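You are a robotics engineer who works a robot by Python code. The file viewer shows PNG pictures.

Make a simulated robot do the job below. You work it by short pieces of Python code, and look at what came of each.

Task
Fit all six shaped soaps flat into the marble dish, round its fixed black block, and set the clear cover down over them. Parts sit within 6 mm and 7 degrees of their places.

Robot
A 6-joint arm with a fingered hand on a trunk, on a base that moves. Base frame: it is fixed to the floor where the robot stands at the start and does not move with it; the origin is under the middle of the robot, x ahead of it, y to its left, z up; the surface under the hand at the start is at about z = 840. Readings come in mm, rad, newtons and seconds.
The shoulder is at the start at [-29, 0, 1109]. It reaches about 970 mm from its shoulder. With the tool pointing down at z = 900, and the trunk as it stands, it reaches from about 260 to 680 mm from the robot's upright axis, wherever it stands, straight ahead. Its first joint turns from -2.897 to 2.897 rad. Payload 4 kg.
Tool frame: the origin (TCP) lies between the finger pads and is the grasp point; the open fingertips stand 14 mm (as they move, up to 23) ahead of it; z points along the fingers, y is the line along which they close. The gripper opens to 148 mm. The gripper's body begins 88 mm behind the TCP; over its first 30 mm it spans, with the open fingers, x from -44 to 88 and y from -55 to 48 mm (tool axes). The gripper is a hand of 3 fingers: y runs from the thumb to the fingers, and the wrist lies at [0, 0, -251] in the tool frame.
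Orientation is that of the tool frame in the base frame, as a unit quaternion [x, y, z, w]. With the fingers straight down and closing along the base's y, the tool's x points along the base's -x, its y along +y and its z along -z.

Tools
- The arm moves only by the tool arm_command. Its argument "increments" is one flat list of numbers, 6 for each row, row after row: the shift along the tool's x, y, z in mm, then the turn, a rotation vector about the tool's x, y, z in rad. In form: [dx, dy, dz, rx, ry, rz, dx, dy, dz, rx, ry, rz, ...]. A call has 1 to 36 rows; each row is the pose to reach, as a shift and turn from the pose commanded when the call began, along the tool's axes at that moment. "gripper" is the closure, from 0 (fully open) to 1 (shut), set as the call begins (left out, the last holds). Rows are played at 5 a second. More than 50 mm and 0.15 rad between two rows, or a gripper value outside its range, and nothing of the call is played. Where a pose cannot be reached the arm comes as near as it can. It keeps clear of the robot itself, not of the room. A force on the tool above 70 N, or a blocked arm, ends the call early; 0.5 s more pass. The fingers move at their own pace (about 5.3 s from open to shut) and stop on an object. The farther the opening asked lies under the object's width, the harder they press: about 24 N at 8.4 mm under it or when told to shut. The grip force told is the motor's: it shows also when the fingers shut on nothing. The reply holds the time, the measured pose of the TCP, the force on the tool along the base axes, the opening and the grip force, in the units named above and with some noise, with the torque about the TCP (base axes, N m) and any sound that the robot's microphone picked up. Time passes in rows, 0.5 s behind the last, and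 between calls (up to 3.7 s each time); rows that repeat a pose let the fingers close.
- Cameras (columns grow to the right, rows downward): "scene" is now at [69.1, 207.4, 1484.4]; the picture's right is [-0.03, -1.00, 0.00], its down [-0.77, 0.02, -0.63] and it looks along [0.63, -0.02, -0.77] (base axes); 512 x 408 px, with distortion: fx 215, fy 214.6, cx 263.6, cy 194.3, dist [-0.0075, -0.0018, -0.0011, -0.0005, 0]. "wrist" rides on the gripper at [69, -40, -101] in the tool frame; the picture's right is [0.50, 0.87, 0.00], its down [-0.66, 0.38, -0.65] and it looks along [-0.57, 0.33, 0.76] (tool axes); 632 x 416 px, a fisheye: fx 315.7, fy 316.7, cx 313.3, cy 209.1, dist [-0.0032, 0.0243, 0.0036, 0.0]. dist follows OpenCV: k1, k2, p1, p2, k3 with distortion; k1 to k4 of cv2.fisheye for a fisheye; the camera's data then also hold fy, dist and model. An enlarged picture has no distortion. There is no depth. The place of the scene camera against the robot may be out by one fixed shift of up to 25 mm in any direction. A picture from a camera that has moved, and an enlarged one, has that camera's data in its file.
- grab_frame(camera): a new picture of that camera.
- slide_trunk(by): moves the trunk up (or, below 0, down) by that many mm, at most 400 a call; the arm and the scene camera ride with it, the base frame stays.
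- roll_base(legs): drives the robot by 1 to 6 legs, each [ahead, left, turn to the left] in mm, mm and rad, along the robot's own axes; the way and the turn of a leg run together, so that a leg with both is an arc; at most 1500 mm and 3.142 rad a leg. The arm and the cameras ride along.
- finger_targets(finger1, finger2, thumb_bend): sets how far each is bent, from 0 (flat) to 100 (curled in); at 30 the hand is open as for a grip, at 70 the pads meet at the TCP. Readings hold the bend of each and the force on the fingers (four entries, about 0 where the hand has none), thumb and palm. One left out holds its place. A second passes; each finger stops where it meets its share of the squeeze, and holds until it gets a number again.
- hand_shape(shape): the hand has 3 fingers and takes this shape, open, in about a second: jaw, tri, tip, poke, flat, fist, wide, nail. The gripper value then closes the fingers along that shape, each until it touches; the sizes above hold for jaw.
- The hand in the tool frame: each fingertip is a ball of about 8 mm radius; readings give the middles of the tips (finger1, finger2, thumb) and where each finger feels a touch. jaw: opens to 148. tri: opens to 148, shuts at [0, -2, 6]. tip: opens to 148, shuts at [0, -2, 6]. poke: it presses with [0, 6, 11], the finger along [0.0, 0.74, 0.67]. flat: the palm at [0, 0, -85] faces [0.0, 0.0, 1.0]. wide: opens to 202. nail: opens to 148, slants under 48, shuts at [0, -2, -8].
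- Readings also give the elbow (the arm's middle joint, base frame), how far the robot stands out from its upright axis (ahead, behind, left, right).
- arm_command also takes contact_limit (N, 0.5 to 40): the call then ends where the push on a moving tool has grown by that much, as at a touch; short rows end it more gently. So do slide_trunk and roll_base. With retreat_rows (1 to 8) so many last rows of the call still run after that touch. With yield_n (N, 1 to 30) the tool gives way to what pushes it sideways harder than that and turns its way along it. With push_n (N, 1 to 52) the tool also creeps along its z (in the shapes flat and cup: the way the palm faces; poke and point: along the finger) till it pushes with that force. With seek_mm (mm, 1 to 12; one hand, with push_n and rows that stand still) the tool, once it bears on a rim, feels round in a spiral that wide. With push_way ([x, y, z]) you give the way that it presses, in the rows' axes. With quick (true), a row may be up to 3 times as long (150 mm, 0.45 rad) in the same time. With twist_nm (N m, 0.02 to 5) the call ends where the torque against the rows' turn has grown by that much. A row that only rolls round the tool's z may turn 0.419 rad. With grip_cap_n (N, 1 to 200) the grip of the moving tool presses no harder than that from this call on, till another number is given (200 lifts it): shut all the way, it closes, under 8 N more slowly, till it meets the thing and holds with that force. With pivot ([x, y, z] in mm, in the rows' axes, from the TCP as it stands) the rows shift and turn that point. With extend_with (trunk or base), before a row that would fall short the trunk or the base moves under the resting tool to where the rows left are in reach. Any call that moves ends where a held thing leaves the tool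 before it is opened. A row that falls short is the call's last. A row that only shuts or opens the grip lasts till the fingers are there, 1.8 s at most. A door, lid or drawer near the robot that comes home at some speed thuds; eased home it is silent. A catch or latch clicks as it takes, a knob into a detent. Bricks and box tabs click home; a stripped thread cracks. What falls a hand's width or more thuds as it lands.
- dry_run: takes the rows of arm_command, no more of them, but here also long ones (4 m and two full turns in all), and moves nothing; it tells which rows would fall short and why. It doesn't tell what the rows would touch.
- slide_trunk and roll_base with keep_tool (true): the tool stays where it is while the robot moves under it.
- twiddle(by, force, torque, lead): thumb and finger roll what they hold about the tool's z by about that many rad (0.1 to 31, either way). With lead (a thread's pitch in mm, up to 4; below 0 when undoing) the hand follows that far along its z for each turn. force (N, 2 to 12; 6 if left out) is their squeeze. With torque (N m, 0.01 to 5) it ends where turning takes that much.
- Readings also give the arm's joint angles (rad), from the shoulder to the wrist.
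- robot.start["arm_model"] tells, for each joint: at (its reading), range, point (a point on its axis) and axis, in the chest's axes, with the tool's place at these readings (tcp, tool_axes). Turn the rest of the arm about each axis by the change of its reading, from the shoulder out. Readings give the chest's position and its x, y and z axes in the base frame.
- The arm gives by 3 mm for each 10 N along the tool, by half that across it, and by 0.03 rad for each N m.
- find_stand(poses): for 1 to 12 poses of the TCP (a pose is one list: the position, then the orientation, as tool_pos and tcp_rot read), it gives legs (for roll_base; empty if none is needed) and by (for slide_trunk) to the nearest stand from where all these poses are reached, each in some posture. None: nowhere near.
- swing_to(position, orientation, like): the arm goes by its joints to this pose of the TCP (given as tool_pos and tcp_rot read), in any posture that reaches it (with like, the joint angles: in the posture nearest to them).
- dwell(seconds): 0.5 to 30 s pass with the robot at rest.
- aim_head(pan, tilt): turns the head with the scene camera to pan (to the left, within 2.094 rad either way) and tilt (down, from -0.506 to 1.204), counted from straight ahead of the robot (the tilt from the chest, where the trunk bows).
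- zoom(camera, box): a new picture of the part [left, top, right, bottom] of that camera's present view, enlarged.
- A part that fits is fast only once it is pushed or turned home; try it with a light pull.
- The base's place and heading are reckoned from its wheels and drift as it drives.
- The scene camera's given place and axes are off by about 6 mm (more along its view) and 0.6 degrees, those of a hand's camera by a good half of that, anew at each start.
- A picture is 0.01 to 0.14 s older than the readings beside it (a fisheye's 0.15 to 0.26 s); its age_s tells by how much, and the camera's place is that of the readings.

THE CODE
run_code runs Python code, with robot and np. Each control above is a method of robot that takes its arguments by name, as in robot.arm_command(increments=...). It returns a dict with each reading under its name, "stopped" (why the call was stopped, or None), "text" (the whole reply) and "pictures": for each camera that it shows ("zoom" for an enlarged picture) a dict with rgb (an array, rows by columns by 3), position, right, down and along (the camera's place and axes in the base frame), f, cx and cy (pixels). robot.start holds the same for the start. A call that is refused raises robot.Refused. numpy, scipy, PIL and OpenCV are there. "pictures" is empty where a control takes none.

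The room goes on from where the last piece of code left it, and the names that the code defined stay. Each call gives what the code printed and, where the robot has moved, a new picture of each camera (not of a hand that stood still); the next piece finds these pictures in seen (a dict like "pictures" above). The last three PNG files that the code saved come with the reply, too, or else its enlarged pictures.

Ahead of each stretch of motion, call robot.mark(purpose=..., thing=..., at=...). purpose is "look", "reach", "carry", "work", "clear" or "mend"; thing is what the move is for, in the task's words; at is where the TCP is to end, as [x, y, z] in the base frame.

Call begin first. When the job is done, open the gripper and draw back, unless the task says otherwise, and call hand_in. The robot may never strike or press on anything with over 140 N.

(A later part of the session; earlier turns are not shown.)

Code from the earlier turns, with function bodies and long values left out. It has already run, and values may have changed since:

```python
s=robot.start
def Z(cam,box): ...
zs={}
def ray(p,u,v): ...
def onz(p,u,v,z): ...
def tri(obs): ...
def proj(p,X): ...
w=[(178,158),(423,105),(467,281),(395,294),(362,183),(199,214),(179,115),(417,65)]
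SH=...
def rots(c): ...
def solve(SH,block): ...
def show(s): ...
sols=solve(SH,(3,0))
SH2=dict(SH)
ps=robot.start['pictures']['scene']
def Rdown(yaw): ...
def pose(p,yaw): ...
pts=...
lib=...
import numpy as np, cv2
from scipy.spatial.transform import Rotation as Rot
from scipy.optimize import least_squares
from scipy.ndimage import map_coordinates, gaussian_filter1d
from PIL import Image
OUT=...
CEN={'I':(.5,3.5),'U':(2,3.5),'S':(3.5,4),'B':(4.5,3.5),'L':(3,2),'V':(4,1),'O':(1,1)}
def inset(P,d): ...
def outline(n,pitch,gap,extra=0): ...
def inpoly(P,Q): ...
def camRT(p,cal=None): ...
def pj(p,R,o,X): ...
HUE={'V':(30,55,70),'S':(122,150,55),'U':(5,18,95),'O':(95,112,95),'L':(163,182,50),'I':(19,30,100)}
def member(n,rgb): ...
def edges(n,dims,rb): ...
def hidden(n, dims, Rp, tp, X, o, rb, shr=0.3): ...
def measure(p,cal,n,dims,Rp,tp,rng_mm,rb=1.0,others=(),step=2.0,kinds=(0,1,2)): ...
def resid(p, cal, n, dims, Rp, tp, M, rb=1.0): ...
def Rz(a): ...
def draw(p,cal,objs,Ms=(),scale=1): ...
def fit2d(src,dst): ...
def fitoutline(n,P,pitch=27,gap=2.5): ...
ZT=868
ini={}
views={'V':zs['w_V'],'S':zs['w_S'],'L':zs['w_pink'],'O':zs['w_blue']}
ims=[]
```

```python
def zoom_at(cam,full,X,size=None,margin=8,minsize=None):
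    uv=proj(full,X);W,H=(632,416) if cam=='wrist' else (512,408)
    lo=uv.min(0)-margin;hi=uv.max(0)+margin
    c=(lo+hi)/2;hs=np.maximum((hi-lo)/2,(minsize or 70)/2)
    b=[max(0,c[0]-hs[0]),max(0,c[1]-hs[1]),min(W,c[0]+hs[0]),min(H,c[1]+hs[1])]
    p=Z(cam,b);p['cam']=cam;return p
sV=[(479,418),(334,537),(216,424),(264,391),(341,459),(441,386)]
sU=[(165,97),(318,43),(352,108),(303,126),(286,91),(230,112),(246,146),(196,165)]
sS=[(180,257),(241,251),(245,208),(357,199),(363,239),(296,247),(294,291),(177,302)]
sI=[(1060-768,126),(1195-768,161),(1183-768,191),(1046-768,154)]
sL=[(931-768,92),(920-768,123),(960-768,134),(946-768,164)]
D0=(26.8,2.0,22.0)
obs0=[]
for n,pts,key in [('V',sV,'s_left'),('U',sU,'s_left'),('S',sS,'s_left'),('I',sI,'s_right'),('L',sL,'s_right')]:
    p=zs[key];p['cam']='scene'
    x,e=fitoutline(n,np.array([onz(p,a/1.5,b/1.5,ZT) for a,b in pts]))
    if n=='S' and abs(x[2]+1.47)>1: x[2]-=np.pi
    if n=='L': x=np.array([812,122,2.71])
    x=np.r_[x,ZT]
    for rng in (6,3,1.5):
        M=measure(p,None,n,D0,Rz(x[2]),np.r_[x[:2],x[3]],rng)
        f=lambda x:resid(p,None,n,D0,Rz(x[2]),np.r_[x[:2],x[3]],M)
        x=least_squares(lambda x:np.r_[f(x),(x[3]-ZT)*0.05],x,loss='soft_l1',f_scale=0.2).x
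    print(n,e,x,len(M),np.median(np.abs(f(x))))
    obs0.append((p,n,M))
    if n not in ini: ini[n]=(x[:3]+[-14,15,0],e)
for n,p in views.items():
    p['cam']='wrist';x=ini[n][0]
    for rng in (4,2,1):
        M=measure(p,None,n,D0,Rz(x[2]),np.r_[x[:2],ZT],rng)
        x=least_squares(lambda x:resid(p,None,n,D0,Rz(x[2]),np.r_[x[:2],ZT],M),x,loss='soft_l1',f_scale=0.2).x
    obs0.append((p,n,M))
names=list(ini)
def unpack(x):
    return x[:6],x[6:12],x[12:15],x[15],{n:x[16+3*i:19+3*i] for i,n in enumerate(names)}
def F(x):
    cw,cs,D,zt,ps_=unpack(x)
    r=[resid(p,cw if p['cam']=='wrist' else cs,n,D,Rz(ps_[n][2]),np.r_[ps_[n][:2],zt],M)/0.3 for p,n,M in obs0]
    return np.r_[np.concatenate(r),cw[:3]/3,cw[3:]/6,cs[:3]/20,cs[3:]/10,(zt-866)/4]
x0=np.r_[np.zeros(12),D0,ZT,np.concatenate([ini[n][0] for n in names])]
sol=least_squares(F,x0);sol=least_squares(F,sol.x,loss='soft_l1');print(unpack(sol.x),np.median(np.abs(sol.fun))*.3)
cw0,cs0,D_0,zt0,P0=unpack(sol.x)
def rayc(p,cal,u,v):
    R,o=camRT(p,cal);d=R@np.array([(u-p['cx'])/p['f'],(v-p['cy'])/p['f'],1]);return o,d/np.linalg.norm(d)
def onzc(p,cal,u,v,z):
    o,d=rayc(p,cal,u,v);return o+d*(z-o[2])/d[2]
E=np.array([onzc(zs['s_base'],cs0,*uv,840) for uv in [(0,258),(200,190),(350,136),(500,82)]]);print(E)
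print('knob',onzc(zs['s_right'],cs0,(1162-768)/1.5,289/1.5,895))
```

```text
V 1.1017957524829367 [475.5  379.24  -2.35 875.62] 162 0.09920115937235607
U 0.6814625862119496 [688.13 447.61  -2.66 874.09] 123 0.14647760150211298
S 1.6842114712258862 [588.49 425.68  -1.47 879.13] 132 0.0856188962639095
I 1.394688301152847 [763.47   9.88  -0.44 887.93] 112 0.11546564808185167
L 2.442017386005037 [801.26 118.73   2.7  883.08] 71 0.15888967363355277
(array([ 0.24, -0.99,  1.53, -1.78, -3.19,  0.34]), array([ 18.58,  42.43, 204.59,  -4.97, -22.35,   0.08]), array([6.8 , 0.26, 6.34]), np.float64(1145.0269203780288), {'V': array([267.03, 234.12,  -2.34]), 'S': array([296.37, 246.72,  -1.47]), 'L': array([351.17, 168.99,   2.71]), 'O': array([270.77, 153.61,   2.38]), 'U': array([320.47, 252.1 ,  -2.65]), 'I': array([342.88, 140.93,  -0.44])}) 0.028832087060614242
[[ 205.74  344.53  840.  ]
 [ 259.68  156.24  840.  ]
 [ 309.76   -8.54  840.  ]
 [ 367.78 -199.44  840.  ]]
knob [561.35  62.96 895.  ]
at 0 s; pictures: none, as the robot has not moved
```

```python
def rob(r): return np.sign(r)*np.sqrt(2*(np.sqrt(1+r*r)-1))
def F(x):
    cw,cs,D,zt,ps_=unpack(x)
    r=[resid(p,cw if p['cam']=='wrist' else cs,n,D,Rz(ps_[n][2]),np.r_[ps_[n][:2],zt],M)/0.3*26.8/D[0] for p,n,M in obs0]
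    return np.r_[rob(np.concatenate(r)),cw[:3]/2,cw[3:]/5,cs[:3]/15,cs[3:]/8,(zt-866)/2]
sol=least_squares(F,x0);print(unpack(sol.x),np.median(np.abs(sol.fun))*.3)
cw0,cs0,D_0,zt0,P0=unpack(sol.x)
E=np.array([onzc(zs['s_base'],cs0,*uv,840) for uv in [(0,258),(200,190),(350,136),(500,82)]]);print(E)
print('knob',onzc(zs['s_right'],cs0,(1162-768)/1.5,289/1.5,895))
am=robot.start['arm_model']
def fk(q,chest_p,chest_ax):
    R=np.eye(3);t=np.zeros(3);pts=[]
    for i in range(7):
        a=np.array(am['axis'][i]);p=np.array(am['point'][i]);pts.append(R@p+t)
        if np.linalg.norm(a)<.5: continue
        Ri=Rot.from_rotvec(a/np.linalg.norm(a)*(q[i]-am['at'][i])).as_matrix()
        t=t+R@(p-Ri@p);R=R@Ri
    C=np.array(chest_ax).T
    return C@(R@np.array(am['tcp'])+t)+chest_p, C@R@np.array(am['tool_axes']).T,[C@p+chest_p for p in pts]
print(fk(s['joint angles'],np.array(s['chest position']),s['chest axes']))
def rows_from(p0,R0,poses):
    out=[]
    for p,R in poses: out+=list(R0.inv().apply(np.array(p)-p0))+list((R0.inv()*R).as_rotvec())
    return [float(v) for v in out]
p0=np.array(s['tool_pos']);R0=Rot.from_quat(s['tcp_rot'])
for x in (660,680,700,720):
    print(x,robot.dry_run(increments=rows_from(p0,R0,[([x,0,920],R0),([x,0,870],R0)]))['text'])
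```

```text
(array([ 0.02,  0.2 , -0.11, -1.69, -5.69,  1.16]), array([  2.78,   6.  ,   2.65,  -5.52, -19.4 ,   0.74]), array([26.94,  1.79, 22.51]), np.float64(865.8902067354968), {'V': array([470.31, 392.47,  -2.35]), 'S': array([586.75, 441.92,  -1.47]), 'L': array([803.8 , 133.52,   2.71]), 'O': array([484.72,  73.04,   2.38]), 'U': array([682.12, 463.15,  -2.65]), 'I': array([770.76,  21.98,  -0.44])}) 0.061600563393073404
[[ 122.71  423.39  840.  ]
 [ 197.17  161.46  840.  ]
 [ 266.41  -68.07  840.  ]
 [ 346.73 -334.33  840.  ]]
knob [637.57  24.22 895.  ]
(array([ 265.38,  221.1 , 1141.17]), array([[-1.,  0., -0.],
       [ 0.,  1., -0.],
       [ 0., -0., -1.]]), [array([-54.2 ,   1.5 , 942.41]), array([ -29.62,    1.5 , 1108.1 ]), array([ -24.02,   -8.07, 1219.9 ]), array([  17.79,   -5.38, 1481.39]), array([ 105.75,   71.64, 1476.74]), array([ 265.57,  221.54, 1391.89]), array([ 265.54,  221.42, 1321.82])])
660 every row is in reach
fingertips at the last pose, as now bent (base frame): [[589.0, 40.0, 865.0], [731.0, 40.0, 865.0], [660.0, -83.0, 865.0]]
680 every row is in reach
fingertips at the last pose, as now bent (base frame): [[609.0, 40.0, 865.0], [751.0, 40.0, 865.0], [680.0, -83.0, 865.0]]
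700 would fall short: row 1, 2 (row 1: the arm is stretched; short by 8.0 mm and 0.0 rad; the last pose is in reach with the trunk moved by 50.0 mm; with extend_with the robot looks for a place from which the rows are in reach)
fingertips at the last pose, as now bent (base frame): [[629.0, 40.0, 865.0], [771.0, 40.0, 865.0], [700.0, -83.0, 865.0]]
720 would fall short: row 1, 2 (row 1: the arm is stretched; short by 34.0 mm and 0.0 rad; no clear posture reaches the last pose from here; it does with the base 100.0 mm ahead and 0.0 to the left; it does with the tool turned by [0.367, -0.367, 0.0] rad about the base axes; with extend_with the robot looks for a place from which the rows are in reach)
fingertips at the last pose, as now bent (base frame): [[649.0, 40.0, 865.0], [791.0, 40.0, 865.0], [720.0, -83.0, 865.0]]
at 0 s; pictures: scene, wrist
```

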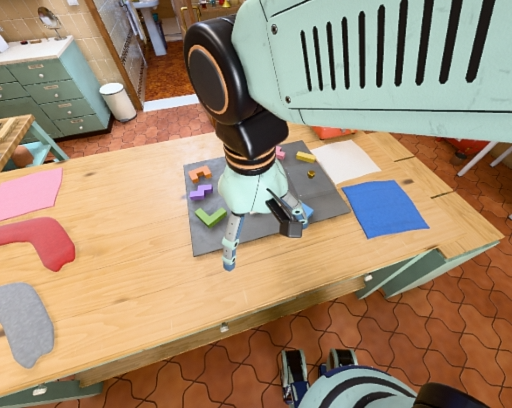

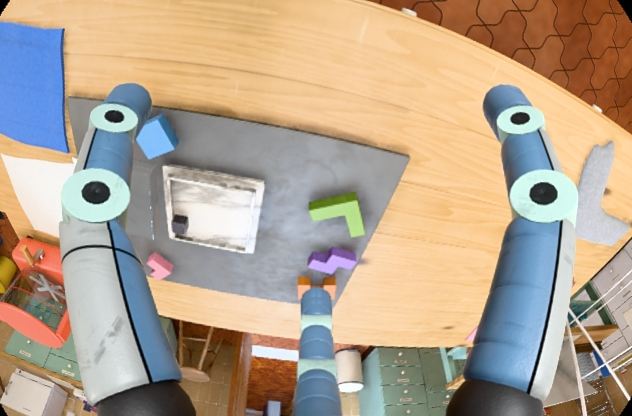

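```python
hd=0.2874;nv=np.array([np.cos(hd),np.sin(hd)]);tv=np.array([-nv[1],nv[0]])
for z in (780,840,900): print('body front',[onzc(zs['s_base'],cs0,*uv,z) for uv in [(285,328),(345,310),(410,333)]])
for n_,t_ in [(800,0),(810,130),(820,250),(830,-100),(840,60),(850,200),(860,0),(880,100),(900,100)]:
    r=robot.find_stand(poses=[pose([*(nv*n_+tv*t_),880],0)])
    if r['legs']: print(n_,t_,r['legs'],r['by'],'n',np.array(r['legs'][0][:2])@nv,'t',np.array(r['legs'][0][:2])@tv)
    else: print(n_,t_,r['legs'])
```

```text
body front [array([ 47.38,  60.08, 780.  ]), array([ 64.1 , -21.47, 780.  ]), array([ 40.23, -96.88, 780.  ])]
body front [array([ 48.98,  72.5 , 840.  ]), array([ 64.27,  -2.04, 840.  ]), array([ 42.45, -70.98, 840.  ])]
body front [array([ 50.59,  84.92, 900.  ]), array([ 64.44,  17.38, 900.  ]), array([ 44.67, -45.07, 900.  ])]
800 0 [[150.0, 0.0, 0.0]] 0.0 n 143.8476167396769 t -42.51897409763113
810 130 [[1200.0, 750.0, 0.0]] 0.0 n 1363.375804405571 t 379.0862909173355
820 250 [[1200.0, 750.0, 0.0]] 0.0 n 1363.375804405571 t 379.0862909173355
830 -100 [[1200.0, 525.0, 0.0], [0.0, 0.0, -1.047]] 0.0 n 1299.5973432591243 t 163.31486580782013
840 60 [[1200.0, 675.0, 0.0], [0.0, 0.0, -0.262]] 0.0 n 1342.1163173567554 t 307.162482547497
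850 200 [[1200.0, 750.0, 0.0]] 0.0 n 1363.375804405571 t 379.0862909173355
860 0 [[1200.0, 675.0, 0.0], [0.0, 0.0, -0.262]] 0.0 n 1342.1163173567554 t 307.162482547497
880 100 [[1200.0, 750.0, 0.0]] 0.0 n 1363.375804405571 t 379.0862909173355
900 100 [[1200.0, 750.0, 0.0]] 0.0 n 1363.375804405571 t 379.0862909173355
at 0 s; pictures: scene, wrist
```

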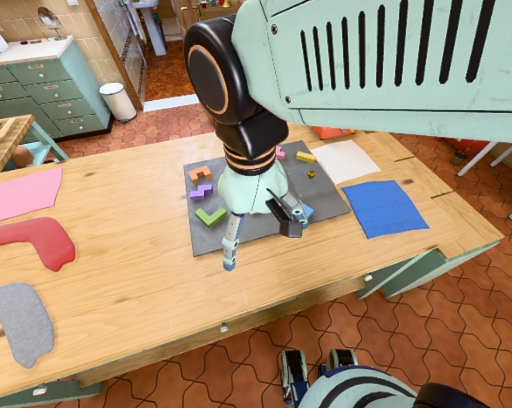

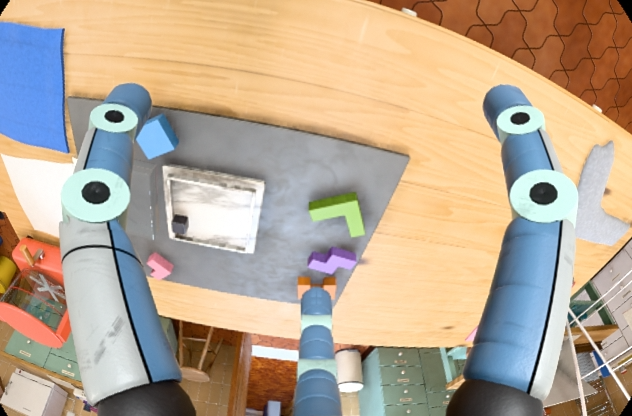

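```python
from scipy.optimize import linprog
PITCH,GAP=26.9,1.8
def sdf(P,Q):
    A=P;B=np.roll(P,-1,0);e=B-A;L2=(e*e).sum(1)
    t=np.clip(((Q[...,None,:]-A)*e).sum(-1)/L2,0,1)
    d=np.linalg.norm(Q[...,None,:]-(A+t[...,None]*e),axis=-1)
    return np.where(inpoly(P,Q),-1,1)*d.min(-1),d,t
def contact_pts(P,rb=8.3,margin=3,step=0.5):
    out=[]
    for k,(a,b) in enumerate(zip(P,np.roll(P,-1,0))):
        L=np.linalg.norm(b-a);e=(b-a)/L;no=np.array([e[1],-e[0]])
        ep=a-P[k-1];cv0=ep[0]*e[1]-ep[1]*e[0]>0;en=P[(k+2)%len(P)]-b;cv1=e[0]*en[1]-e[1]*en[0]>0
        for t in np.arange(margin if cv0 else rb+.5,L-(margin if cv1 else rb+.5)+1e-6,step):
            out.append((a+e*t+no*rb,[-no],min(t if cv0 else 99,L-t if cv1 else 99),str(k)))
        if not cv0:
            ep=ep/np.linalg.norm(ep);n0=np.array([ep[1],-ep[0]])
            out.append((a+(no+n0)*rb,[-no,-n0],18,'c%d'%k))
    return out
def minmu(cs,rb=8.3):
    for mu in (0.02,0.1,0.2,0.3,0.4,0.5):
        W=[];own=[]
        for i,(c,ns,_,_) in enumerate(cs):
            for n_ in ns:
                p=c+n_*rb
                for sg in (-1,1):
                    f=n_+sg*mu*np.array([-n_[1],n_[0]]);W.append([f[0],f[1],(p[0]*f[1]-p[1]*f[0])/30]);own.append(i)
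        W=np.array(W).T;own=np.array(own)
        r=linprog(np.zeros(len(own)),A_ub=[-(own==i).astype(float) for i in range(3)],b_ub=[-0.12]*3,A_eq=np.r_[W,np.ones((1,len(own)))],b_eq=[0,0,0,1])
        if r.status==0: return mu
    return 9
GR={}
for n in 'IUSLVO':
    P=outline(n,PITCH,GAP);C=contact_pts(P);X=np.array([c[0] for c in C]);best={}
    R60=Rz(np.pi/3)[:2,:2]
    from scipy.spatial import cKDTree
    T=cKDTree(X);cand={}
    for i in range(len(C)):
        third=X[i]+(X-X[i])@R60.T;d,k=T.query(third)
        for j in np.where((d<0.4)&(np.linalg.norm(X-X[i],axis=1)>20))[0]:
            cs=[C[i],C[j],C[k[j]]];c=np.mean([q[0] for q in cs],0);r=np.linalg.norm(X[i]-c)
            ds=[(q[0]-c)/r for q in cs]
            if min(min(-dd@n_ for n_ in q[1]) if len(q[1])==1 else min(-dd@n_ for n_ in q[1])+0.2 for dd,q in zip(ds,cs))<0.45: continue
            key=tuple(sorted(q[3] for q in cs));cand.setdefault(key,[]).append((min(q[2] for q in cs),cs,c,r,ds))
    for key,l in cand.items():
        l.sort(key=lambda a:-a[0]);l=l[::max(1,len(l)//12)]
        for mg,cs,c,r,ds in l:
            if min(sdf(P,np.array([q[0]+dd*4 for q,dd in zip(cs,ds)]))[0])<9: continue
            mu=minmu(cs)
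            if mu>0.5: continue
            pts=np.array([q[0]+dd*a for q,dd in zip(cs,ds) for a in (0,4)])+np.array(CEN[n])*PITCH
            blk=''.join(m for m in 'IUSLVOB' if m!=n and sdf(outline(m,PITCH,GAP)+np.array(CEN[m])*PITCH,pts)[0].min()<9.3)
            sc=min(mg,12)-20*mu
            if (key,blk) not in best or sc>best[key,blk][0]: best[key,blk]=(sc,mg,mu,c,r,np.degrees(np.arctan2(ds[0][1],ds[0][0]))%120,np.array([q[0] for q in cs])/PITCH+CEN[n])
    print(n)
    for k,v in sorted(best.items(),key=lambda a:-a[1][0])[:14]: print('  ',k,'margin %.1f mu %.2f'%v[1:3],v[3],'r %.1f ang %.1f'%v[4:6],v[6].ravel())
    GR[n]=best
```

```text
I
   (('1', '1', '3'), 'U') margin 15.4 mu 0.02 [6.95 0.02] r 27.7 ang 60.1 [ 1.28  2.61  1.28  4.39 -0.28  3.5 ]
   (('1', '3', '3'), 'U') margin 15.4 mu 0.02 [-6.95 -0.02] r 27.8 ang 0.1 [ 1.28  3.5  -0.28  4.39 -0.28  2.61]
   (('0', '1', '3'), 'UO') margin 12.5 mu 0.20 [ -0.02 -23.75] r 24.0 ang 29.9 [ 0.5   1.72  1.28  3.06 -0.28  3.07]
   (('1', '2', '3'), 'U') margin 12.5 mu 0.20 [ 0.02 23.58] r 24.1 ang 90.0 [ 1.28  3.93  0.5   5.28 -0.28  3.93]
U
   (('0', '7', 'c3'), 'ISLO') margin 18.0 mu 0.02 [-10.47 -23.45] r 25.0 ang 43.8 [1.83 1.72 2.28 3.28 0.72 2.88]
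   (('3', '7', '7'), 'IS') margin 15.4 mu 0.02 [-20.4   -0.05] r 27.8 ang 0.0 [2.28 3.5  0.72 4.39 0.72 2.61]
   (('6', '7', 'c4'), 'IS') margin 18.0 mu 0.02 [-9.97 23.92] r 24.9 ang 74.2 [2.28 3.72 1.89 5.28 0.72 4.17]
   (('3', '7', '7'), 'ISO') margin 10.9 mu 0.02 [-20.4   -4.22] r 28.0 ang 0.3 [0.72 2.44 2.28 3.35 0.72 4.24]
   (('1', '6', '7'), 'ISL') margin 6.6 mu 0.50 [5.5  8.25] r 41.1 ang 74.5 [0.72 3.42 3.28 2.72 2.61 5.28]
   (('0', '5', '7'), 'ISL') margin 6.5 mu 0.50 [ 5.5  -8.32] r 41.0 ang 45.4 [3.28 4.28 0.72 3.57 2.61 1.72]
S
L
   (('0', '1', 'c4'), 'UV') margin 18.0 mu 0.02 [ 10.13 -10.3 ] r 24.9 ang 14.5 [3.13 0.72 4.28 1.85 2.72 2.28]
V
   (('0', '0', '4'), 'L') margin 15.4 mu 0.02 [-13.4 -20.4] r 27.7 ang 90.1 [ 2.61 -0.28  4.39 -0.28  3.5   1.28]
   (('0', '1', 'c4'), 'L') margin 18.0 mu 0.02 [ 10.   -10.47] r 24.8 ang 13.9 [ 4.12 -0.28  5.28  0.83  3.72  1.28]
   (('1', '1', '3'), 'L') margin 15.4 mu 0.02 [20.4  13.47] r 27.7 ang 60.1 [5.28 0.61 5.28 2.39 3.72 1.5 ]
   (('0', '4', '5'), 'LO') margin 12.5 mu 0.20 [-37.33 -13.43] r 24.0 ang 59.8 [ 3.06 -0.28  3.06  1.28  1.72  0.5 ]
   (('1', '2', '3'), 'LB') margin 12.5 mu 0.20 [13.47 37.03] r 24.1 ang 90.0 [5.28 1.93 4.5  3.28 3.72 1.93]
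   (('1', '2', '3'), 'SLB') margin 7.6 mu 0.40 [11.8 37.2] r 24.3 ang 97.8 [5.28 2.04 4.32 3.28 3.72 1.83]
O
at 0 s; pictures: none, as the robot has not moved
```

```python
d=np.array([125.5,92.0]);al=Rz(-hd/2)[:2,:2]@d/np.sinc(hd/2/np.pi);print(al)
end=np.r_[d+Rz(hd)[:2,:2]@p0[:2],p0[2]]
robot.mark(purpose='reach',thing='yellow bar soap',at=end.tolist())
last=robot.roll_base(legs=[[float(al[0]),float(al[1]),hd]])
print(last['text'])
```

```text
[137.86  73.33]
time_s: 1.8
tool_pos: [321.3, 380.4, 1141.7]
tcp_rot: [-0.146, 0.989, 0.0, 0.001]
ft_force: [-0.5, 0.3, 0.4]
moment: [0.03, 0.0, -0.02]
gripper_width: 147.7
finger_force: 0.0
shape: jaw
bend: [30.0, 30.0, 30.0]
finger forces: [0.2, 0.0, 0.1, 0.1, 0.0, 0.0]
fingertips: [[70.5, 41.7, 5.7], [-70.9, 40.6, 5.9], [-0.1, -81.7, 6.1]]
joint angles: [-0.721, -0.129, 0.0, 1.96, -0.105, 1.203, -0.817]
elbow: [147.3, 93.3, 1479.8]
trunk travel left (down, up): [-260.0, 57.0]
robot x, y, heading: [131.0, 93.2, 0.297]
stands out: [350.0, 287.0, 337.0, 260.0]
chest position: [72.3, 77.0, 1112.9]
chest axes: [[0.9468, 0.2863, -0.1472], [-0.2895, 0.9572, -0.0002], [0.1408, 0.0428, 0.9891]]
head pan, tilt: [-0.026, 0.887]
at 2 s; pictures: scene, wrist
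```

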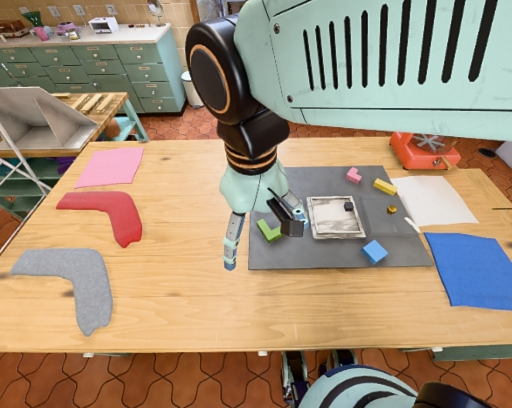

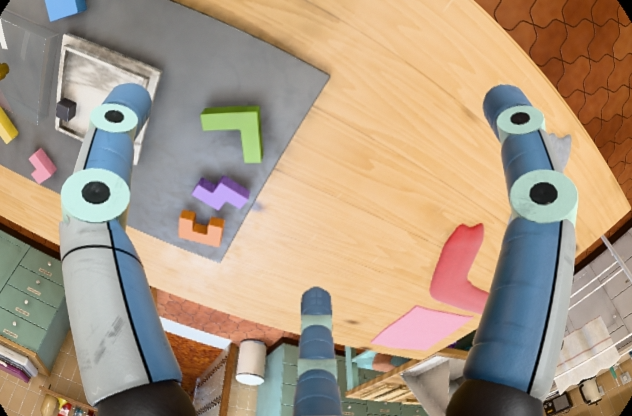

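```python
POSE={n:np.r_[P0[n],zt0] for n in P0}   # x,y,yaw,top z
POSE['B']=np.array([637.,155.,hd-np.pi/2,872.])
DIM=np.array([26.9,1.8,22.5]);CAL={'wrist':cw0.copy(),'scene':cs0.copy()}
def RT(x): return Rz(x[2]),np.r_[x[:2],x[3]]
def corners(n,x=None):
    R,t=RT(POSE[n] if x is None else x);A,B,*_=edges(n,DIM,0);return A@R.T+t
def track(p,n,x,rngs=(7,4,2,1),others=()):
    cal=CAL[p['cam']];x=x.copy();x0=x.copy()
    for rng in rngs:
        M=measure(p,cal,n,DIM,*RT(x),rng,others=others)
        if len(M)<12: return None,M,9
        f=lambda x:resid(p,cal,n,DIM,*RT(x),M)
        x=least_squares(lambda x:np.r_[rob(f(x)/(0.1*rng+0.1)),(x-x0)*[.1,.1,5,.5]],x).x
    return x,M,np.median(np.abs(f(x)))
def survey(pics,want,rngs=(7,4,2,1),save='a.png',others=None):
    out=[];ims=[]
    for cam,ns in want.items():
        for n in ns:
            p=zoom_at(cam,pics[cam],corners(n),margin=10,minsize=60)
            x,M,e=track(p,n,POSE[n],rngs,others=[(m,DIM,*RT(POSE[m])) for m in (others or '') if m!=n])
            print(cam,n,None if x is None else (x-POSE[n])*[1,1,57.3,1],len(M),round(e,3))
            im=draw(p,CAL[cam],[(n,DIM,*RT(POSE[n] if x is None else x))],[M]);c=np.zeros((632,632,3),np.uint8);c[:im.shape[0],:im.shape[1]]=im;ims.append(cv2.resize(c,(420,420),interpolation=cv2.INTER_AREA))
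            if x is not None: out.append((p,n,M))
    while len(ims)%4: ims.append(np.zeros_like(ims[0]))
    if save: Image.fromarray(np.vstack([np.hstack(ims[i:i+4]) for i in range(0,len(ims),4)])).save(save)
    return out
pic1=dict(seen)
obs1=survey(pic1,{'wrist':'VSULB','scene':'VOLIB'})
zs['s1_dish']=Z('scene',[298,186,374,246]);zs['s1_cover']=Z('scene',[352,180,432,244])
for k in ('s1_dish','s1_cover'): zs[k]['cam']='scene'
def big(p,name,k=2.5):
    Image.fromarray(cv2.resize(p['rgb'],None,fx=k,fy=k,interpolation=cv2.INTER_CUBIC)).save(name)
big(zs['s1_dish'],'b.png');big(zs['s1_cover'],'c.png')
```

```text
wrist V [-2.16 -0.88  0.38  0.21] 162 0.067
wrist S [-3.79 -0.72  0.44  1.13] 134 0.054
wrist U [-5.09 -0.45  0.56  1.5 ] 111 0.018
wrist L [-3.34  2.41  0.06  2.2 ] 104 0.147
wrist B [-9.49  1.76  0.49  6.43] 44 0.056
scene V [-2.72 -2.94  0.35  0.45] 126 0.034
scene O [-1.81 -1.86  0.29  3.02] 114 0.146
scene L [-4.1   0.29  0.45  2.28] 105 0.114
scene I [-4.44  1.02  0.42  3.12] 106 0.042
scene B [-6.54 -1.66  0.47  3.19] 41 0.04
at 2 s; pictures: a.png, b.png, c.png
```

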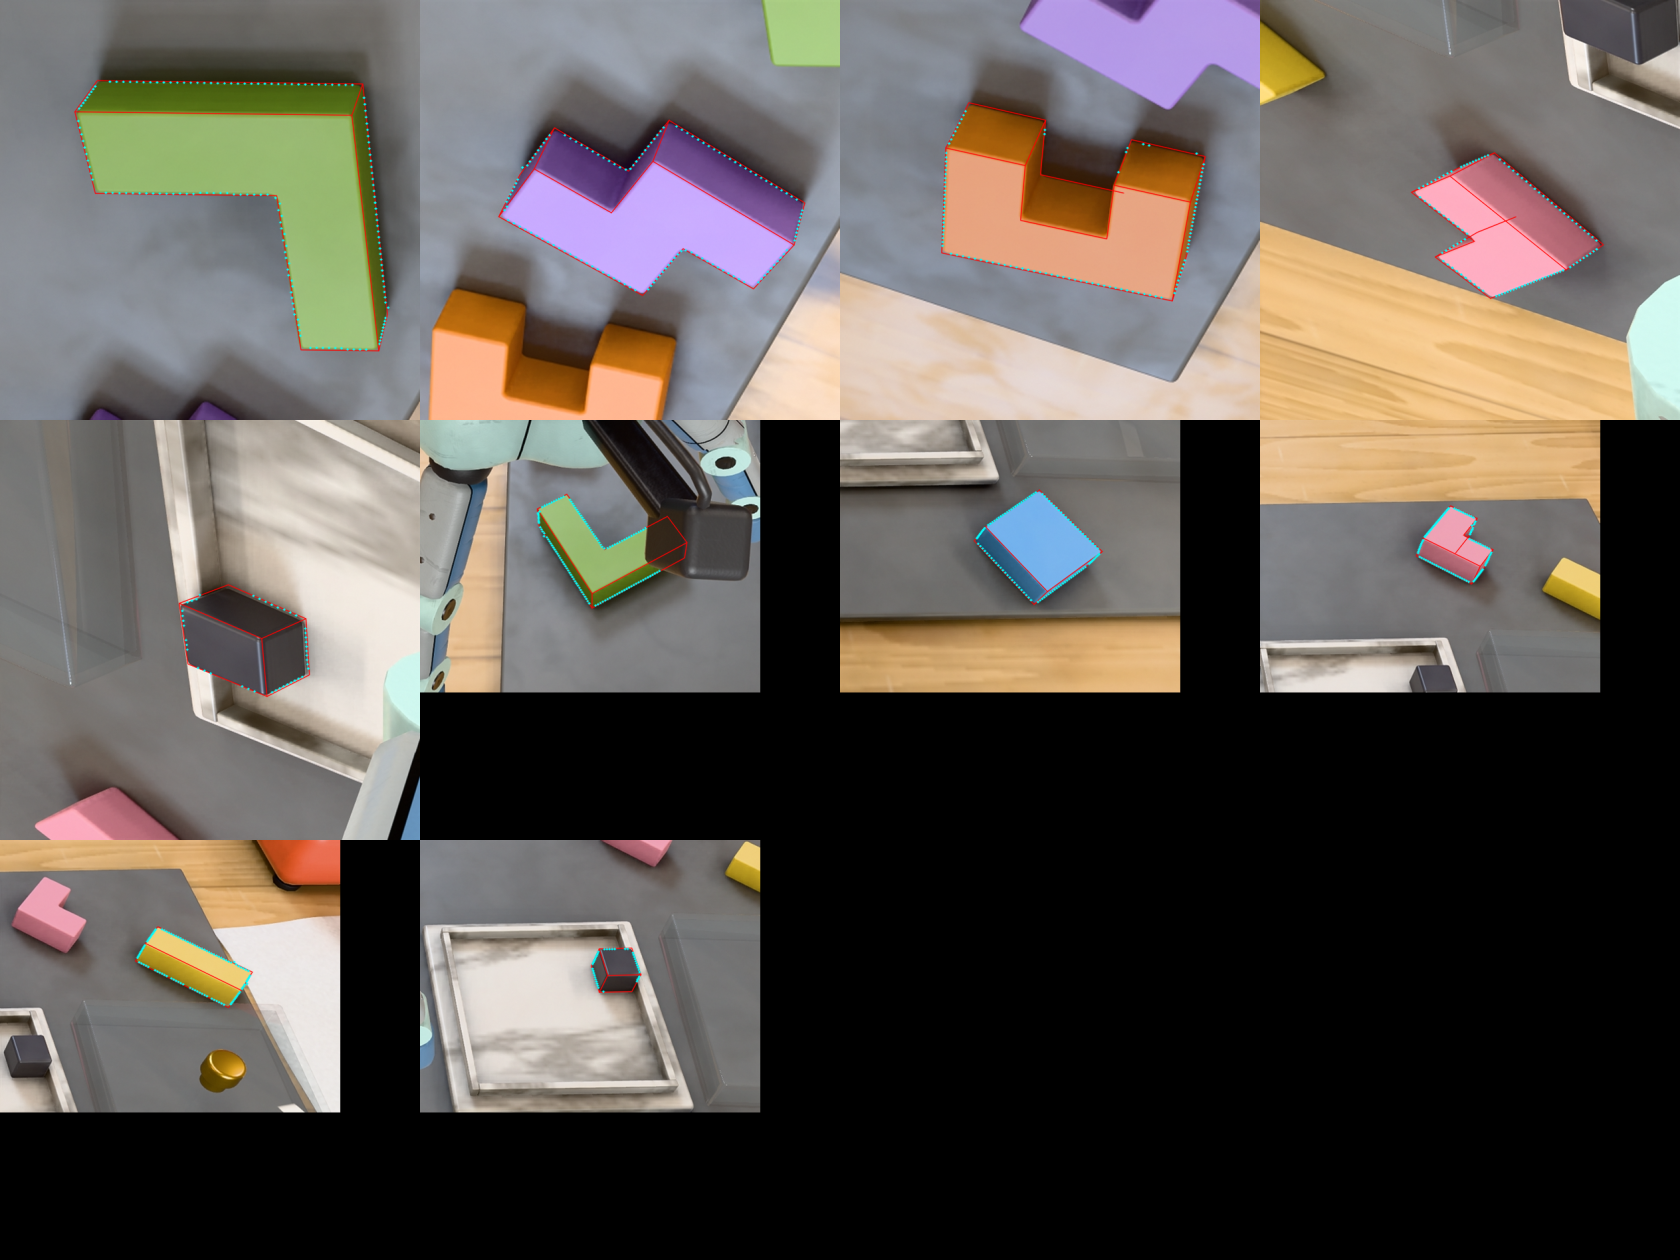

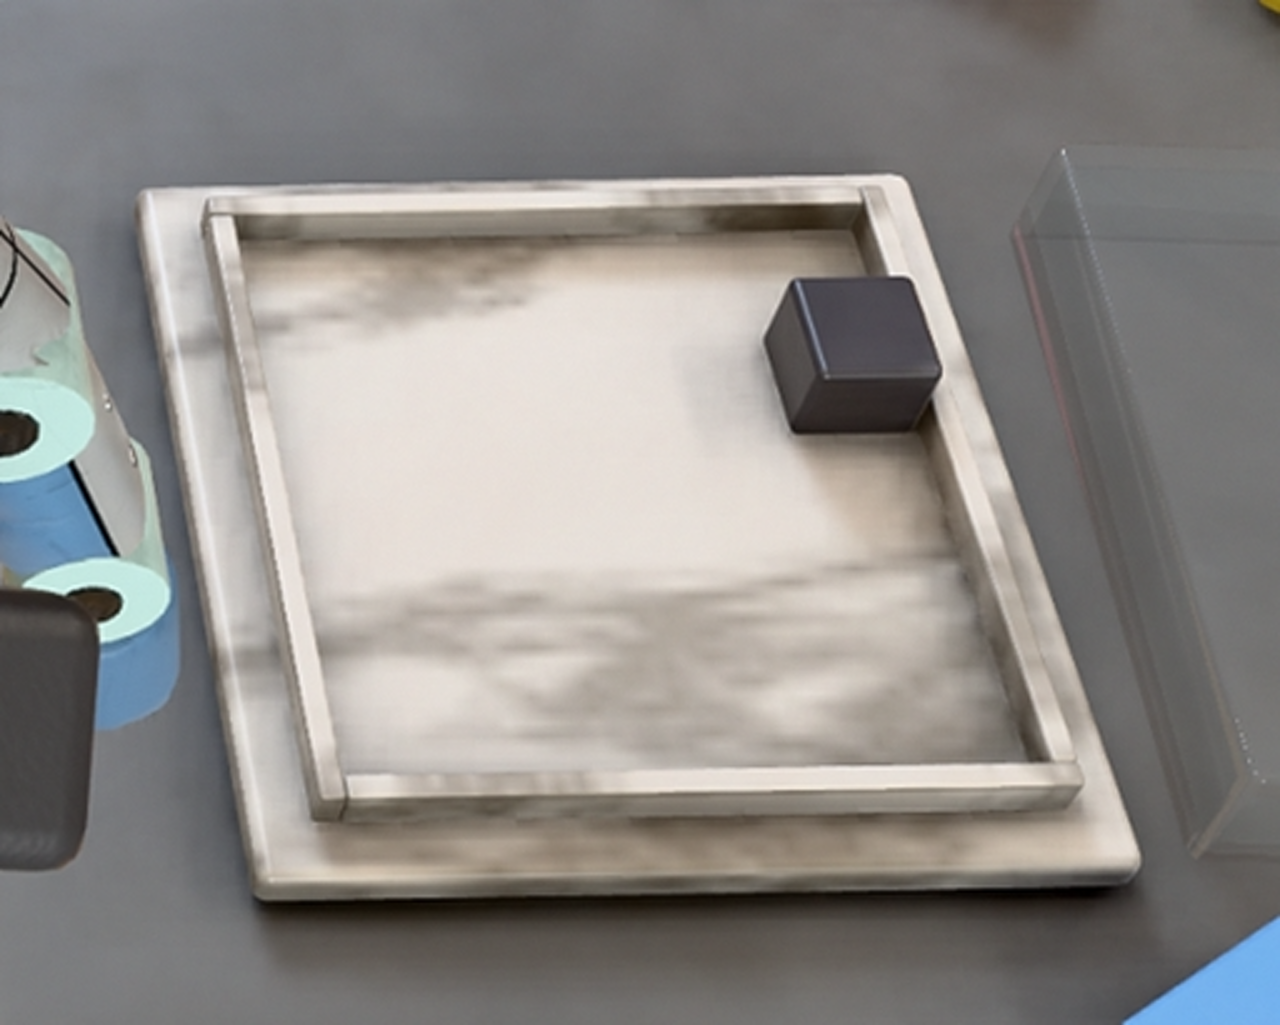

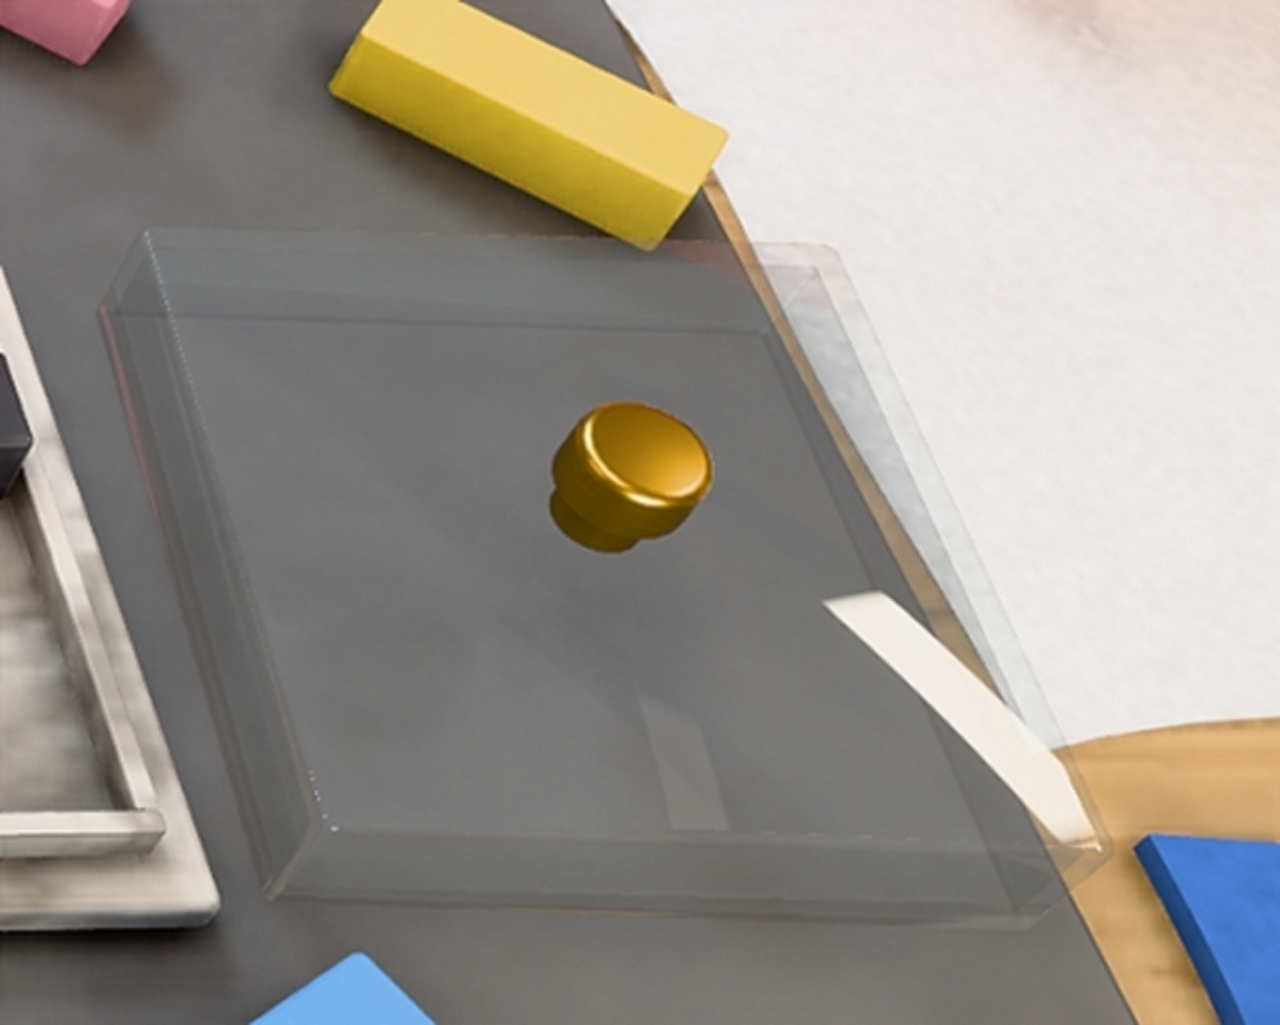

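```python
zs['w_dish']['cam']='wrist'
for p,_,_ in obs0: p['stand']=0
zs['w_dish']['stand']=0
def U_(u,v,k): return ((u+.5)/k-.5,(v+.5)/k-.5)
# (picture, object, ring, sx, sy, level, pixel)
PT=[]
p=zs['s1_dish']
for ring,lev,l in [('b','top',[(-1,1,208,199),(1,1,880,186),(1,-1,1084,781),(-1,-1,316,800)]),('a','top',[(-1,1,231,214),(1,1,863,202),(1,-1,1047,762),(-1,-1,343,775)]),
   ('a','fl',[(1,1,851,230)]),('b','fl',[(-1,-1,313,820),(1,-1,1068,808)]),('c','fl',[(-1,1,139,189),(1,1,904,173),(1,-1,1144,863),(-1,-1,255,881)])]:
    for sx,sy,u,v in l: PT.append((p,'D',ring,sx,sy,lev,U_(u,v,2.5)))
p=zs['w_dish']
for ring,lev,l in [('b','top',[(1,-1,202,327),(-1,-1,1057,485),(-1,1,976,1008),(1,1,264,901)]),('a','top',[(1,-1,231,358),(-1,-1,1025,499),(-1,1,958,992),(1,1,285,890)]),
   ('a','fl',[(1,1,302,857)]),('b','fl',[(1,-1,224,296),(-1,-1,1061,455)])]:
    for sx,sy,u,v in l: PT.append((p,'D',ring,sx,sy,lev,U_(u,v,2)))
p=zs['s1_cover']
for lev,l in [('top',[(-1,1,146,229),(1,1,830,246),(1,-1,1114,850),(-1,-1,322,829)]),('fl',[(-1,1,97,310),(-1,-1,266,897),(1,-1,1032,929)])]:
    for sx,sy,u,v in l: PT.append((p,'C','a',sx,sy,lev,U_(u,v,2.5)))
PAR=dict(cw=cw0.copy(),cs=cs0.copy(),D=DIM.copy(),zt=np.array([867.]),odo=np.zeros(3),
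   dish=np.array([595,203,hd-np.pi/2,851,9,69,74,86.]),cover=np.array([638,24,hd-np.pi/2,30,80.]),B=np.array([630,155,hd-np.pi/2,875.]))
for n in names: PAR[n]=POSE[n][:3].copy()
def flat(P): return np.concatenate([P[k] for k in P])
def unflat(x,P):
    o={};i=0
    for k in P: o[k]=x[i:i+len(P[k])];i+=len(P[k])
    return o
def to_stand(p,odo,R,t):
    if p.get('stand',1)==0:
        c=np.array([600,200,0.]);return Rz(odo[2])@R,Rz(odo[2])@(t-c)+c+np.r_[odo[:2],0]
    return R,t
def ptpos(Q,ob,ring,sx,sy,lev):
    if ob=='D':
        d=Q['dish'];a=d[5+'abc'.index(ring)];z=d[3]+(d[4] if lev=='top' else 0)
    else:
        d=Q['cover'];a=d[4];z=Q['zt'][0]-Q['D'][2]+(d[3] if lev=='top' else 0)
    return Rz(d[2])@np.array([sx*a,sy*a,0])+np.r_[d[:2],z]
OBS=obs0+[o for o in obs1 if not (o[1]=='B' and o[0]['cam']=='wrist')]
def FB(x):
    Q=unflat(x,PAR);r=[]
    for p,n,M in OBS:
        R,t=to_stand(p,Q['odo'],Rz(Q[n][2]),np.r_[Q[n][:2],Q['zt'] if n!='B' else Q['B'][3]])
        r.append(resid(p,Q['cw'] if p['cam']=='wrist' else Q['cs'],n,Q['D'],R,t,M)/0.4*26.8/Q['D'][0])
    for p,ob,ring,sx,sy,lev,uv in PT:
        _,t=to_stand(p,Q['odo'],np.eye(3),ptpos(Q,ob,ring,sx,sy,lev))
        r.append((pj(p,*camRT(p,Q['cw'] if p['cam']=='wrist' else Q['cs']),t)[0][0]-uv)/0.7)
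    return np.r_[rob(np.concatenate(r)),Q['cw'][:3]/2,Q['cw'][3:]/5,Q['cs'][:3]/15,Q['cs'][3:]/8,(Q['zt']-867)/2,Q['odo']/[3,3,.01]]
sol=least_squares(FB,flat(PAR),x_scale='jac');PAR=unflat(sol.x,PAR)
np.set_printoptions(precision=3)
for k,v in PAR.items(): print(k,v)
print(np.median(np.abs(sol.fun)),sol.fun[-16-2*len(PT):-16].round(1))
```

```text
cw [ 0.9   -0.12  -0.022  0.22  -1.385 -0.768]
cs [ -2.124   7.42    6.513  -6.485 -17.831  -3.769]
D [26.732  1.596 22.229]
zt [866.234]
odo [ 0.285  0.482 -0.007]
dish [584.646 202.167  -1.275 856.036   9.651  67.379  71.923  83.43 ]
cover [631.809  29.025  -1.336  30.121  76.087]
B [629.305 157.631  -1.276 873.948]
V [465.379 392.575  -2.335]
S [580.282 442.819  -1.459]
L [799.033 138.546   2.722]
O [483.234  74.567   2.394]
U [674.211 464.704  -2.64 ]
I [767.608  27.536  -0.425]
0.33727567866125546 [-0.7 -0.5 -0.5 -0.2 -0.4  1.5  2.2 -0.9  0.1  0.2  0.3  0.4  2.   0.7 -0.8  0.8 -0.5  0.2 -0.3  1.4 -1.1  0.5 -0.  -1.8  0.2 -1.2  0.5 -0.4  2.5 -1.2 -0.3
  1.6 -1.4  0.3  0.4  0.7 -0.1 -0.3  0.7 -1.   0.7  0.9 -0.8 -0.1  0.5 -0.6  0.3 -1.3 -0.7  1.   0.7 -1.5 -2.  -0.6  0.6  0.9  0.   2.   0.9 -0.9 -0.1 -0.5
  0.6  1.1 -1.  -1.1]
at 2 s; pictures: none, as the robot has not moved
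```

```python
def adopt():
    global DIM
    CAL['wrist']=PAR['cw'].copy();CAL['scene']=PAR['cs'].copy();DIM=PAR['D'].copy()
    for n in names:
        if n not in MOVED: POSE[n]=np.r_[PAR[n],PAR['zt']]
    POSE['B']=PAR['B'].copy()
MOVED=set();adopt()
from scipy.interpolate import BSpline
def cur():
    return np.array(last['tool_pos'],float),Rot.from_quat(last['tcp_rot'])
def yaw_of(R,near=0):
    m=(R*Rot.from_quat([0,1,0,0]).inv()).as_matrix();y=np.arctan2(m[1,0]-m[0,1],m[0,0]+m[1,1])
    return near+(y-near+np.pi)%(2*np.pi)-np.pi
YAW=[0.293]
def plan(ctrl,yaw=None,vmax=42,wmax=0.135,tilt=None,span=(0,1),nmin=2):
    """smooth path from the measured pose through control points (corners rounded)"""
    p0,R0=cur();y0=yaw_of(R0,YAW[0]);yaw=y0 if yaw is None else yaw
    C=np.array([p0]+[np.array(c,float) for c in ctrl]);k=min(2,len(C)-1)
    kn=np.r_[np.zeros(k),np.linspace(0,1,len(C)-k+1),np.ones(k)]
    P=BSpline(kn,C,k)(np.linspace(0,1,600));sl=np.r_[0,np.cumsum(np.linalg.norm(np.diff(P,axis=0),axis=1)+1e-9)];f=sl/sl[-1]
    g=np.clip((f-span[0])/(span[1]-span[0]),0,1)
    if span!=(0,1): g=0.5*g+0.5*g*g*(3-2*g)
    cost=np.r_[0,np.cumsum(np.maximum(np.diff(sl)/vmax,np.abs(np.diff(g)*(yaw-y0))/wmax))]
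    N=max(nmin,int(np.ceil(cost[-1]/0.75)))
    tt=np.linspace(0,1,1001);v=np.minimum(1,np.minimum(tt,1-tt)/0.25);u=np.cumsum(v);u/=u[-1]
    c=np.interp(np.arange(1,N+1)/N,tt,u)*cost[-1]
    t0=(R0*Rdown(y0).inv()).as_rotvec();t1=np.zeros(3) if tilt is None else np.array(tilt)
    poses=[]
    for ci in c:
        gi=np.interp(ci,cost,g)
        poses.append((np.array([np.interp(ci,cost,P[:,j]) for j in range(3)]),Rot.from_rotvec(t0*(1-gi)+t1*gi)*Rdown(y0+gi*(yaw-y0))))
    return rows_from(p0,R0,poses),yaw
LOG=[]
def rep(r):
    global last
    last=r;LOG.append({k:v for k,v in r.items() if k!='pictures'})
    p,R=cur();y=yaw_of(R,YAW[0])
    print('t',r['time_s'],'stop',r['stopped'],'pos',p,'yaw %.2f'%np.degrees(y),'tilt',np.degrees((R*Rdown(y).inv()).as_rotvec()).round(2),'F',r['ft_force'],'w',r['gripper_width'],'grip',r['finger_force'])
    print('  bend',r['bend'],'ff',r['finger forces'],'tips',r['fingertips'],'q',r['joint angles'],'chest',r['chest position'])
    ex={k:v for k,v in r.items() if k not in robot.start}
    if ex: print('  ',ex)
def go(ctrl,yaw=None,vmax=42,wmax=0.135,tilt=None,span=(0,1),nmin=2,**kw):
    rows,y=plan(ctrl,yaw,vmax,wmax,tilt,span,nmin)
    r=robot.arm_command(increments=rows,**kw);YAW[0]=y;rep(r);print('  rows',len(rows)//6,'aim',np.array(ctrl[-1]),'%.2f'%np.degrees(y));return r
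def dirs(psi): return np.array([[np.cos(psi+a),np.sin(psi+a)] for a in np.radians([150,30,270])])
def g_of_r(r): return float(1-(2*r-16)/148)
cv_=PAR['cover'];Pc=np.array([[-1,-1],[1,-1],[1,1],[-1,1]])*77@Rz(cv_[2])[:2,:2].T+cv_[:2]
x=POSE['I']
for sg in (1,-1):
  for sh in (-8,0,8):
    psi=x[2]+sg*np.pi/2;c=x[:2]+Rz(x[2])[:2,:2]@[-6.9*sg,sh]
    print(np.degrees(psi),sh,c,[sdf(Pc,c+dirs(psi)*r)[0] for r in (27.5,33)])
  rows,_=plan([[600,160,1060],[*c,930]],psi)
  print(len(rows)//6,robot.dry_run(increments=rows)['text'])
```

```text
65.66418664995058 -8 [758.024  23.091] [array([18.917, 48.099, 66.11 ]), array([13.826, 48.844, 70.457])]
65.66418664995058 0 [761.321  30.38 ] [array([23.819, 53.001, 71.011]), array([18.727, 53.746, 75.358])]
65.66418664995058 8 [764.618  37.669] [array([28.72 , 57.902, 75.913]), array([23.628, 58.647, 80.26 ])]
20 every row is in reach
fingertips at the last pose, as now bent (base frame): [[696.0, -9.0, 924.0], [754.0, 121.0, 924.0], [837.0, 5.0, 924.0]]
-114.33581335004942 -8 [770.598  17.404] [array([80.741, 51.559, 33.548]), array([85.832, 50.814, 29.201])]
-114.33581335004942 0 [773.895  24.693] [array([85.642, 56.46 , 38.449]), array([90.734, 55.715, 34.102])]
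-114.33581335004942 8 [777.191  31.982] [array([90.543, 61.361, 43.351]), array([95.635, 60.616, 39.004])]
23 every row is in reach
fingertips at the last pose, as now bent (base frame): [[842.0, 81.0, 924.0], [783.0, -48.0, 924.0], [700.0, 67.0, 924.0]]
at 2 s; pictures: scene, wrist
```

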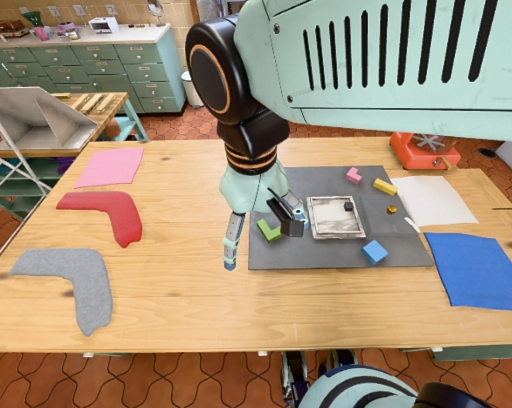

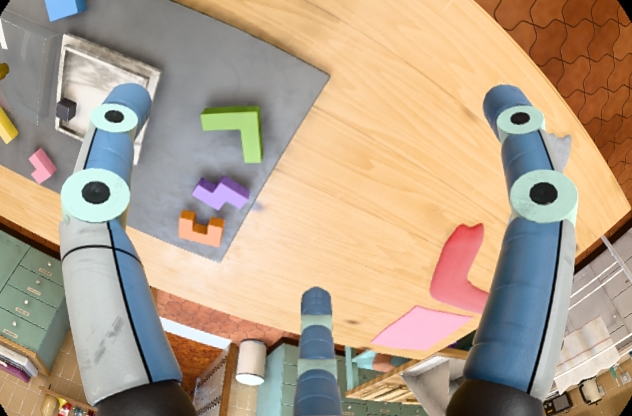

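```python
x=POSE['I'];psi=x[2]+np.pi/2;c=x[:2]+Rz(x[2])[:2,:2]@[-6.9,2]
robot.mark(purpose='reach',thing='yellow bar soap',at=[*map(float,c),874.])
r=go([[*(c+[-30,25]),1050],[*c,918]],psi,gripper=g_of_r(34))
```

```text
t 6.3 stop None pos [761.5  33.4 918.5] yaw 65.66 tilt [ 0.22 -0.13  0.  ] F [-0.1, -0.9, -0.2] w 52.7 grip 0.1
  bend [56.0, 56.0, 56.0] ff [0.1, 0.0, 0.1, 0.1, 0.1, 0.0] tips [[29.1, 16.8, 6.7], [-29.0, 17.3, 6.3], [0.1, -34.4, 5.9]] q [0.384, 0.855, 0.0, 1.025, 0.065, 1.127, -2.831] chest [72.3, 76.9, 1112.8]
   {"joints allow a turn about the tool's z of": [5.76, -0.175]}
  rows 20 aim [762.145  32.202 918.   ] 65.66
at 6 s; pictures: scene, wrist
```

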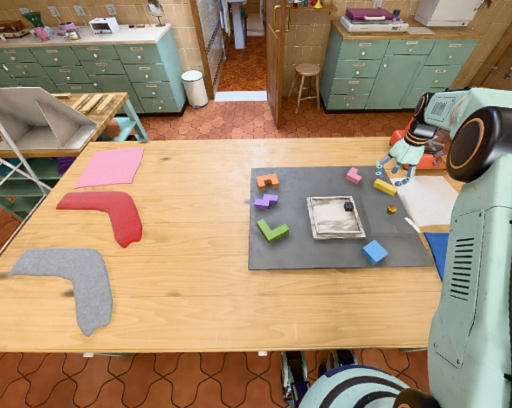

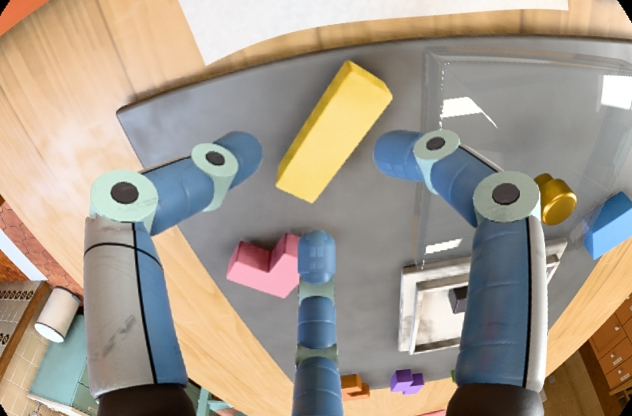

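```python
pic2=dict(seen);rd2=last
obs2=survey(pic2,{'wrist':'ILSO','scene':'VSUI'})
zs['s2_hand']=Z('scene',[365,135,445,215]);zs['s2_hand']['cam']='scene';big(zs['s2_hand'],'b.png')
zs['w2_f1']=Z('wrist',[360,40,600,250]);zs['w2_f1']['cam']='wrist'
zs['w2_th']=Z('wrist',[70,110,280,250]);zs['w2_th']['cam']='wrist'
Image.fromarray(cv2.resize(np.hstack([zs['w2_th']['rgb'],zs['w2_f1']['rgb']]),None,fx=1.5,fy=1.5,interpolation=cv2.INTER_CUBIC)).save('c.png')
for p,_,_ in obs2: print(p['position'],p['along'])
g=robot.grab_frame(camera='wrist');print({k:v for k,v in g.items() if k!='pictures'})
```

```text
wrist I None 9 9
wrist L [-1.73   0.096  0.146  6.054] 37 0.041
wrist S [10.331 -9.499 -1.244  4.331] 23 0.023
wrist O None 5 9
scene V [ 0.843 -0.006 -0.12  -1.764] 162 0.046
scene S [ 0.94  -0.293  0.128 -1.956] 131 0.085
scene U [-0.433 -0.823 -0.037  0.151] 134 0.041
scene I [-2.742  0.629 -0.181  2.316] 96 0.038
[ 769.7  -47.4 1016.4] [-0.064  0.654 -0.754]
[ 769.7  -47.4 1016.4] [-0.064  0.654 -0.754]
[ 134.2  312.8 1484.4] [ 0.61   0.167 -0.775]
[ 134.2  312.8 1484.4] [ 0.61   0.167 -0.775]
[ 134.2  312.8 1484.4] [ 0.61   0.167 -0.775]
[ 134.2  312.8 1484.4] [ 0.61   0.167 -0.775]
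{'stopped': None, 'text': 'taken', 'taken': ''}
at 6 s; pictures: a.png, b.png, c.png
```

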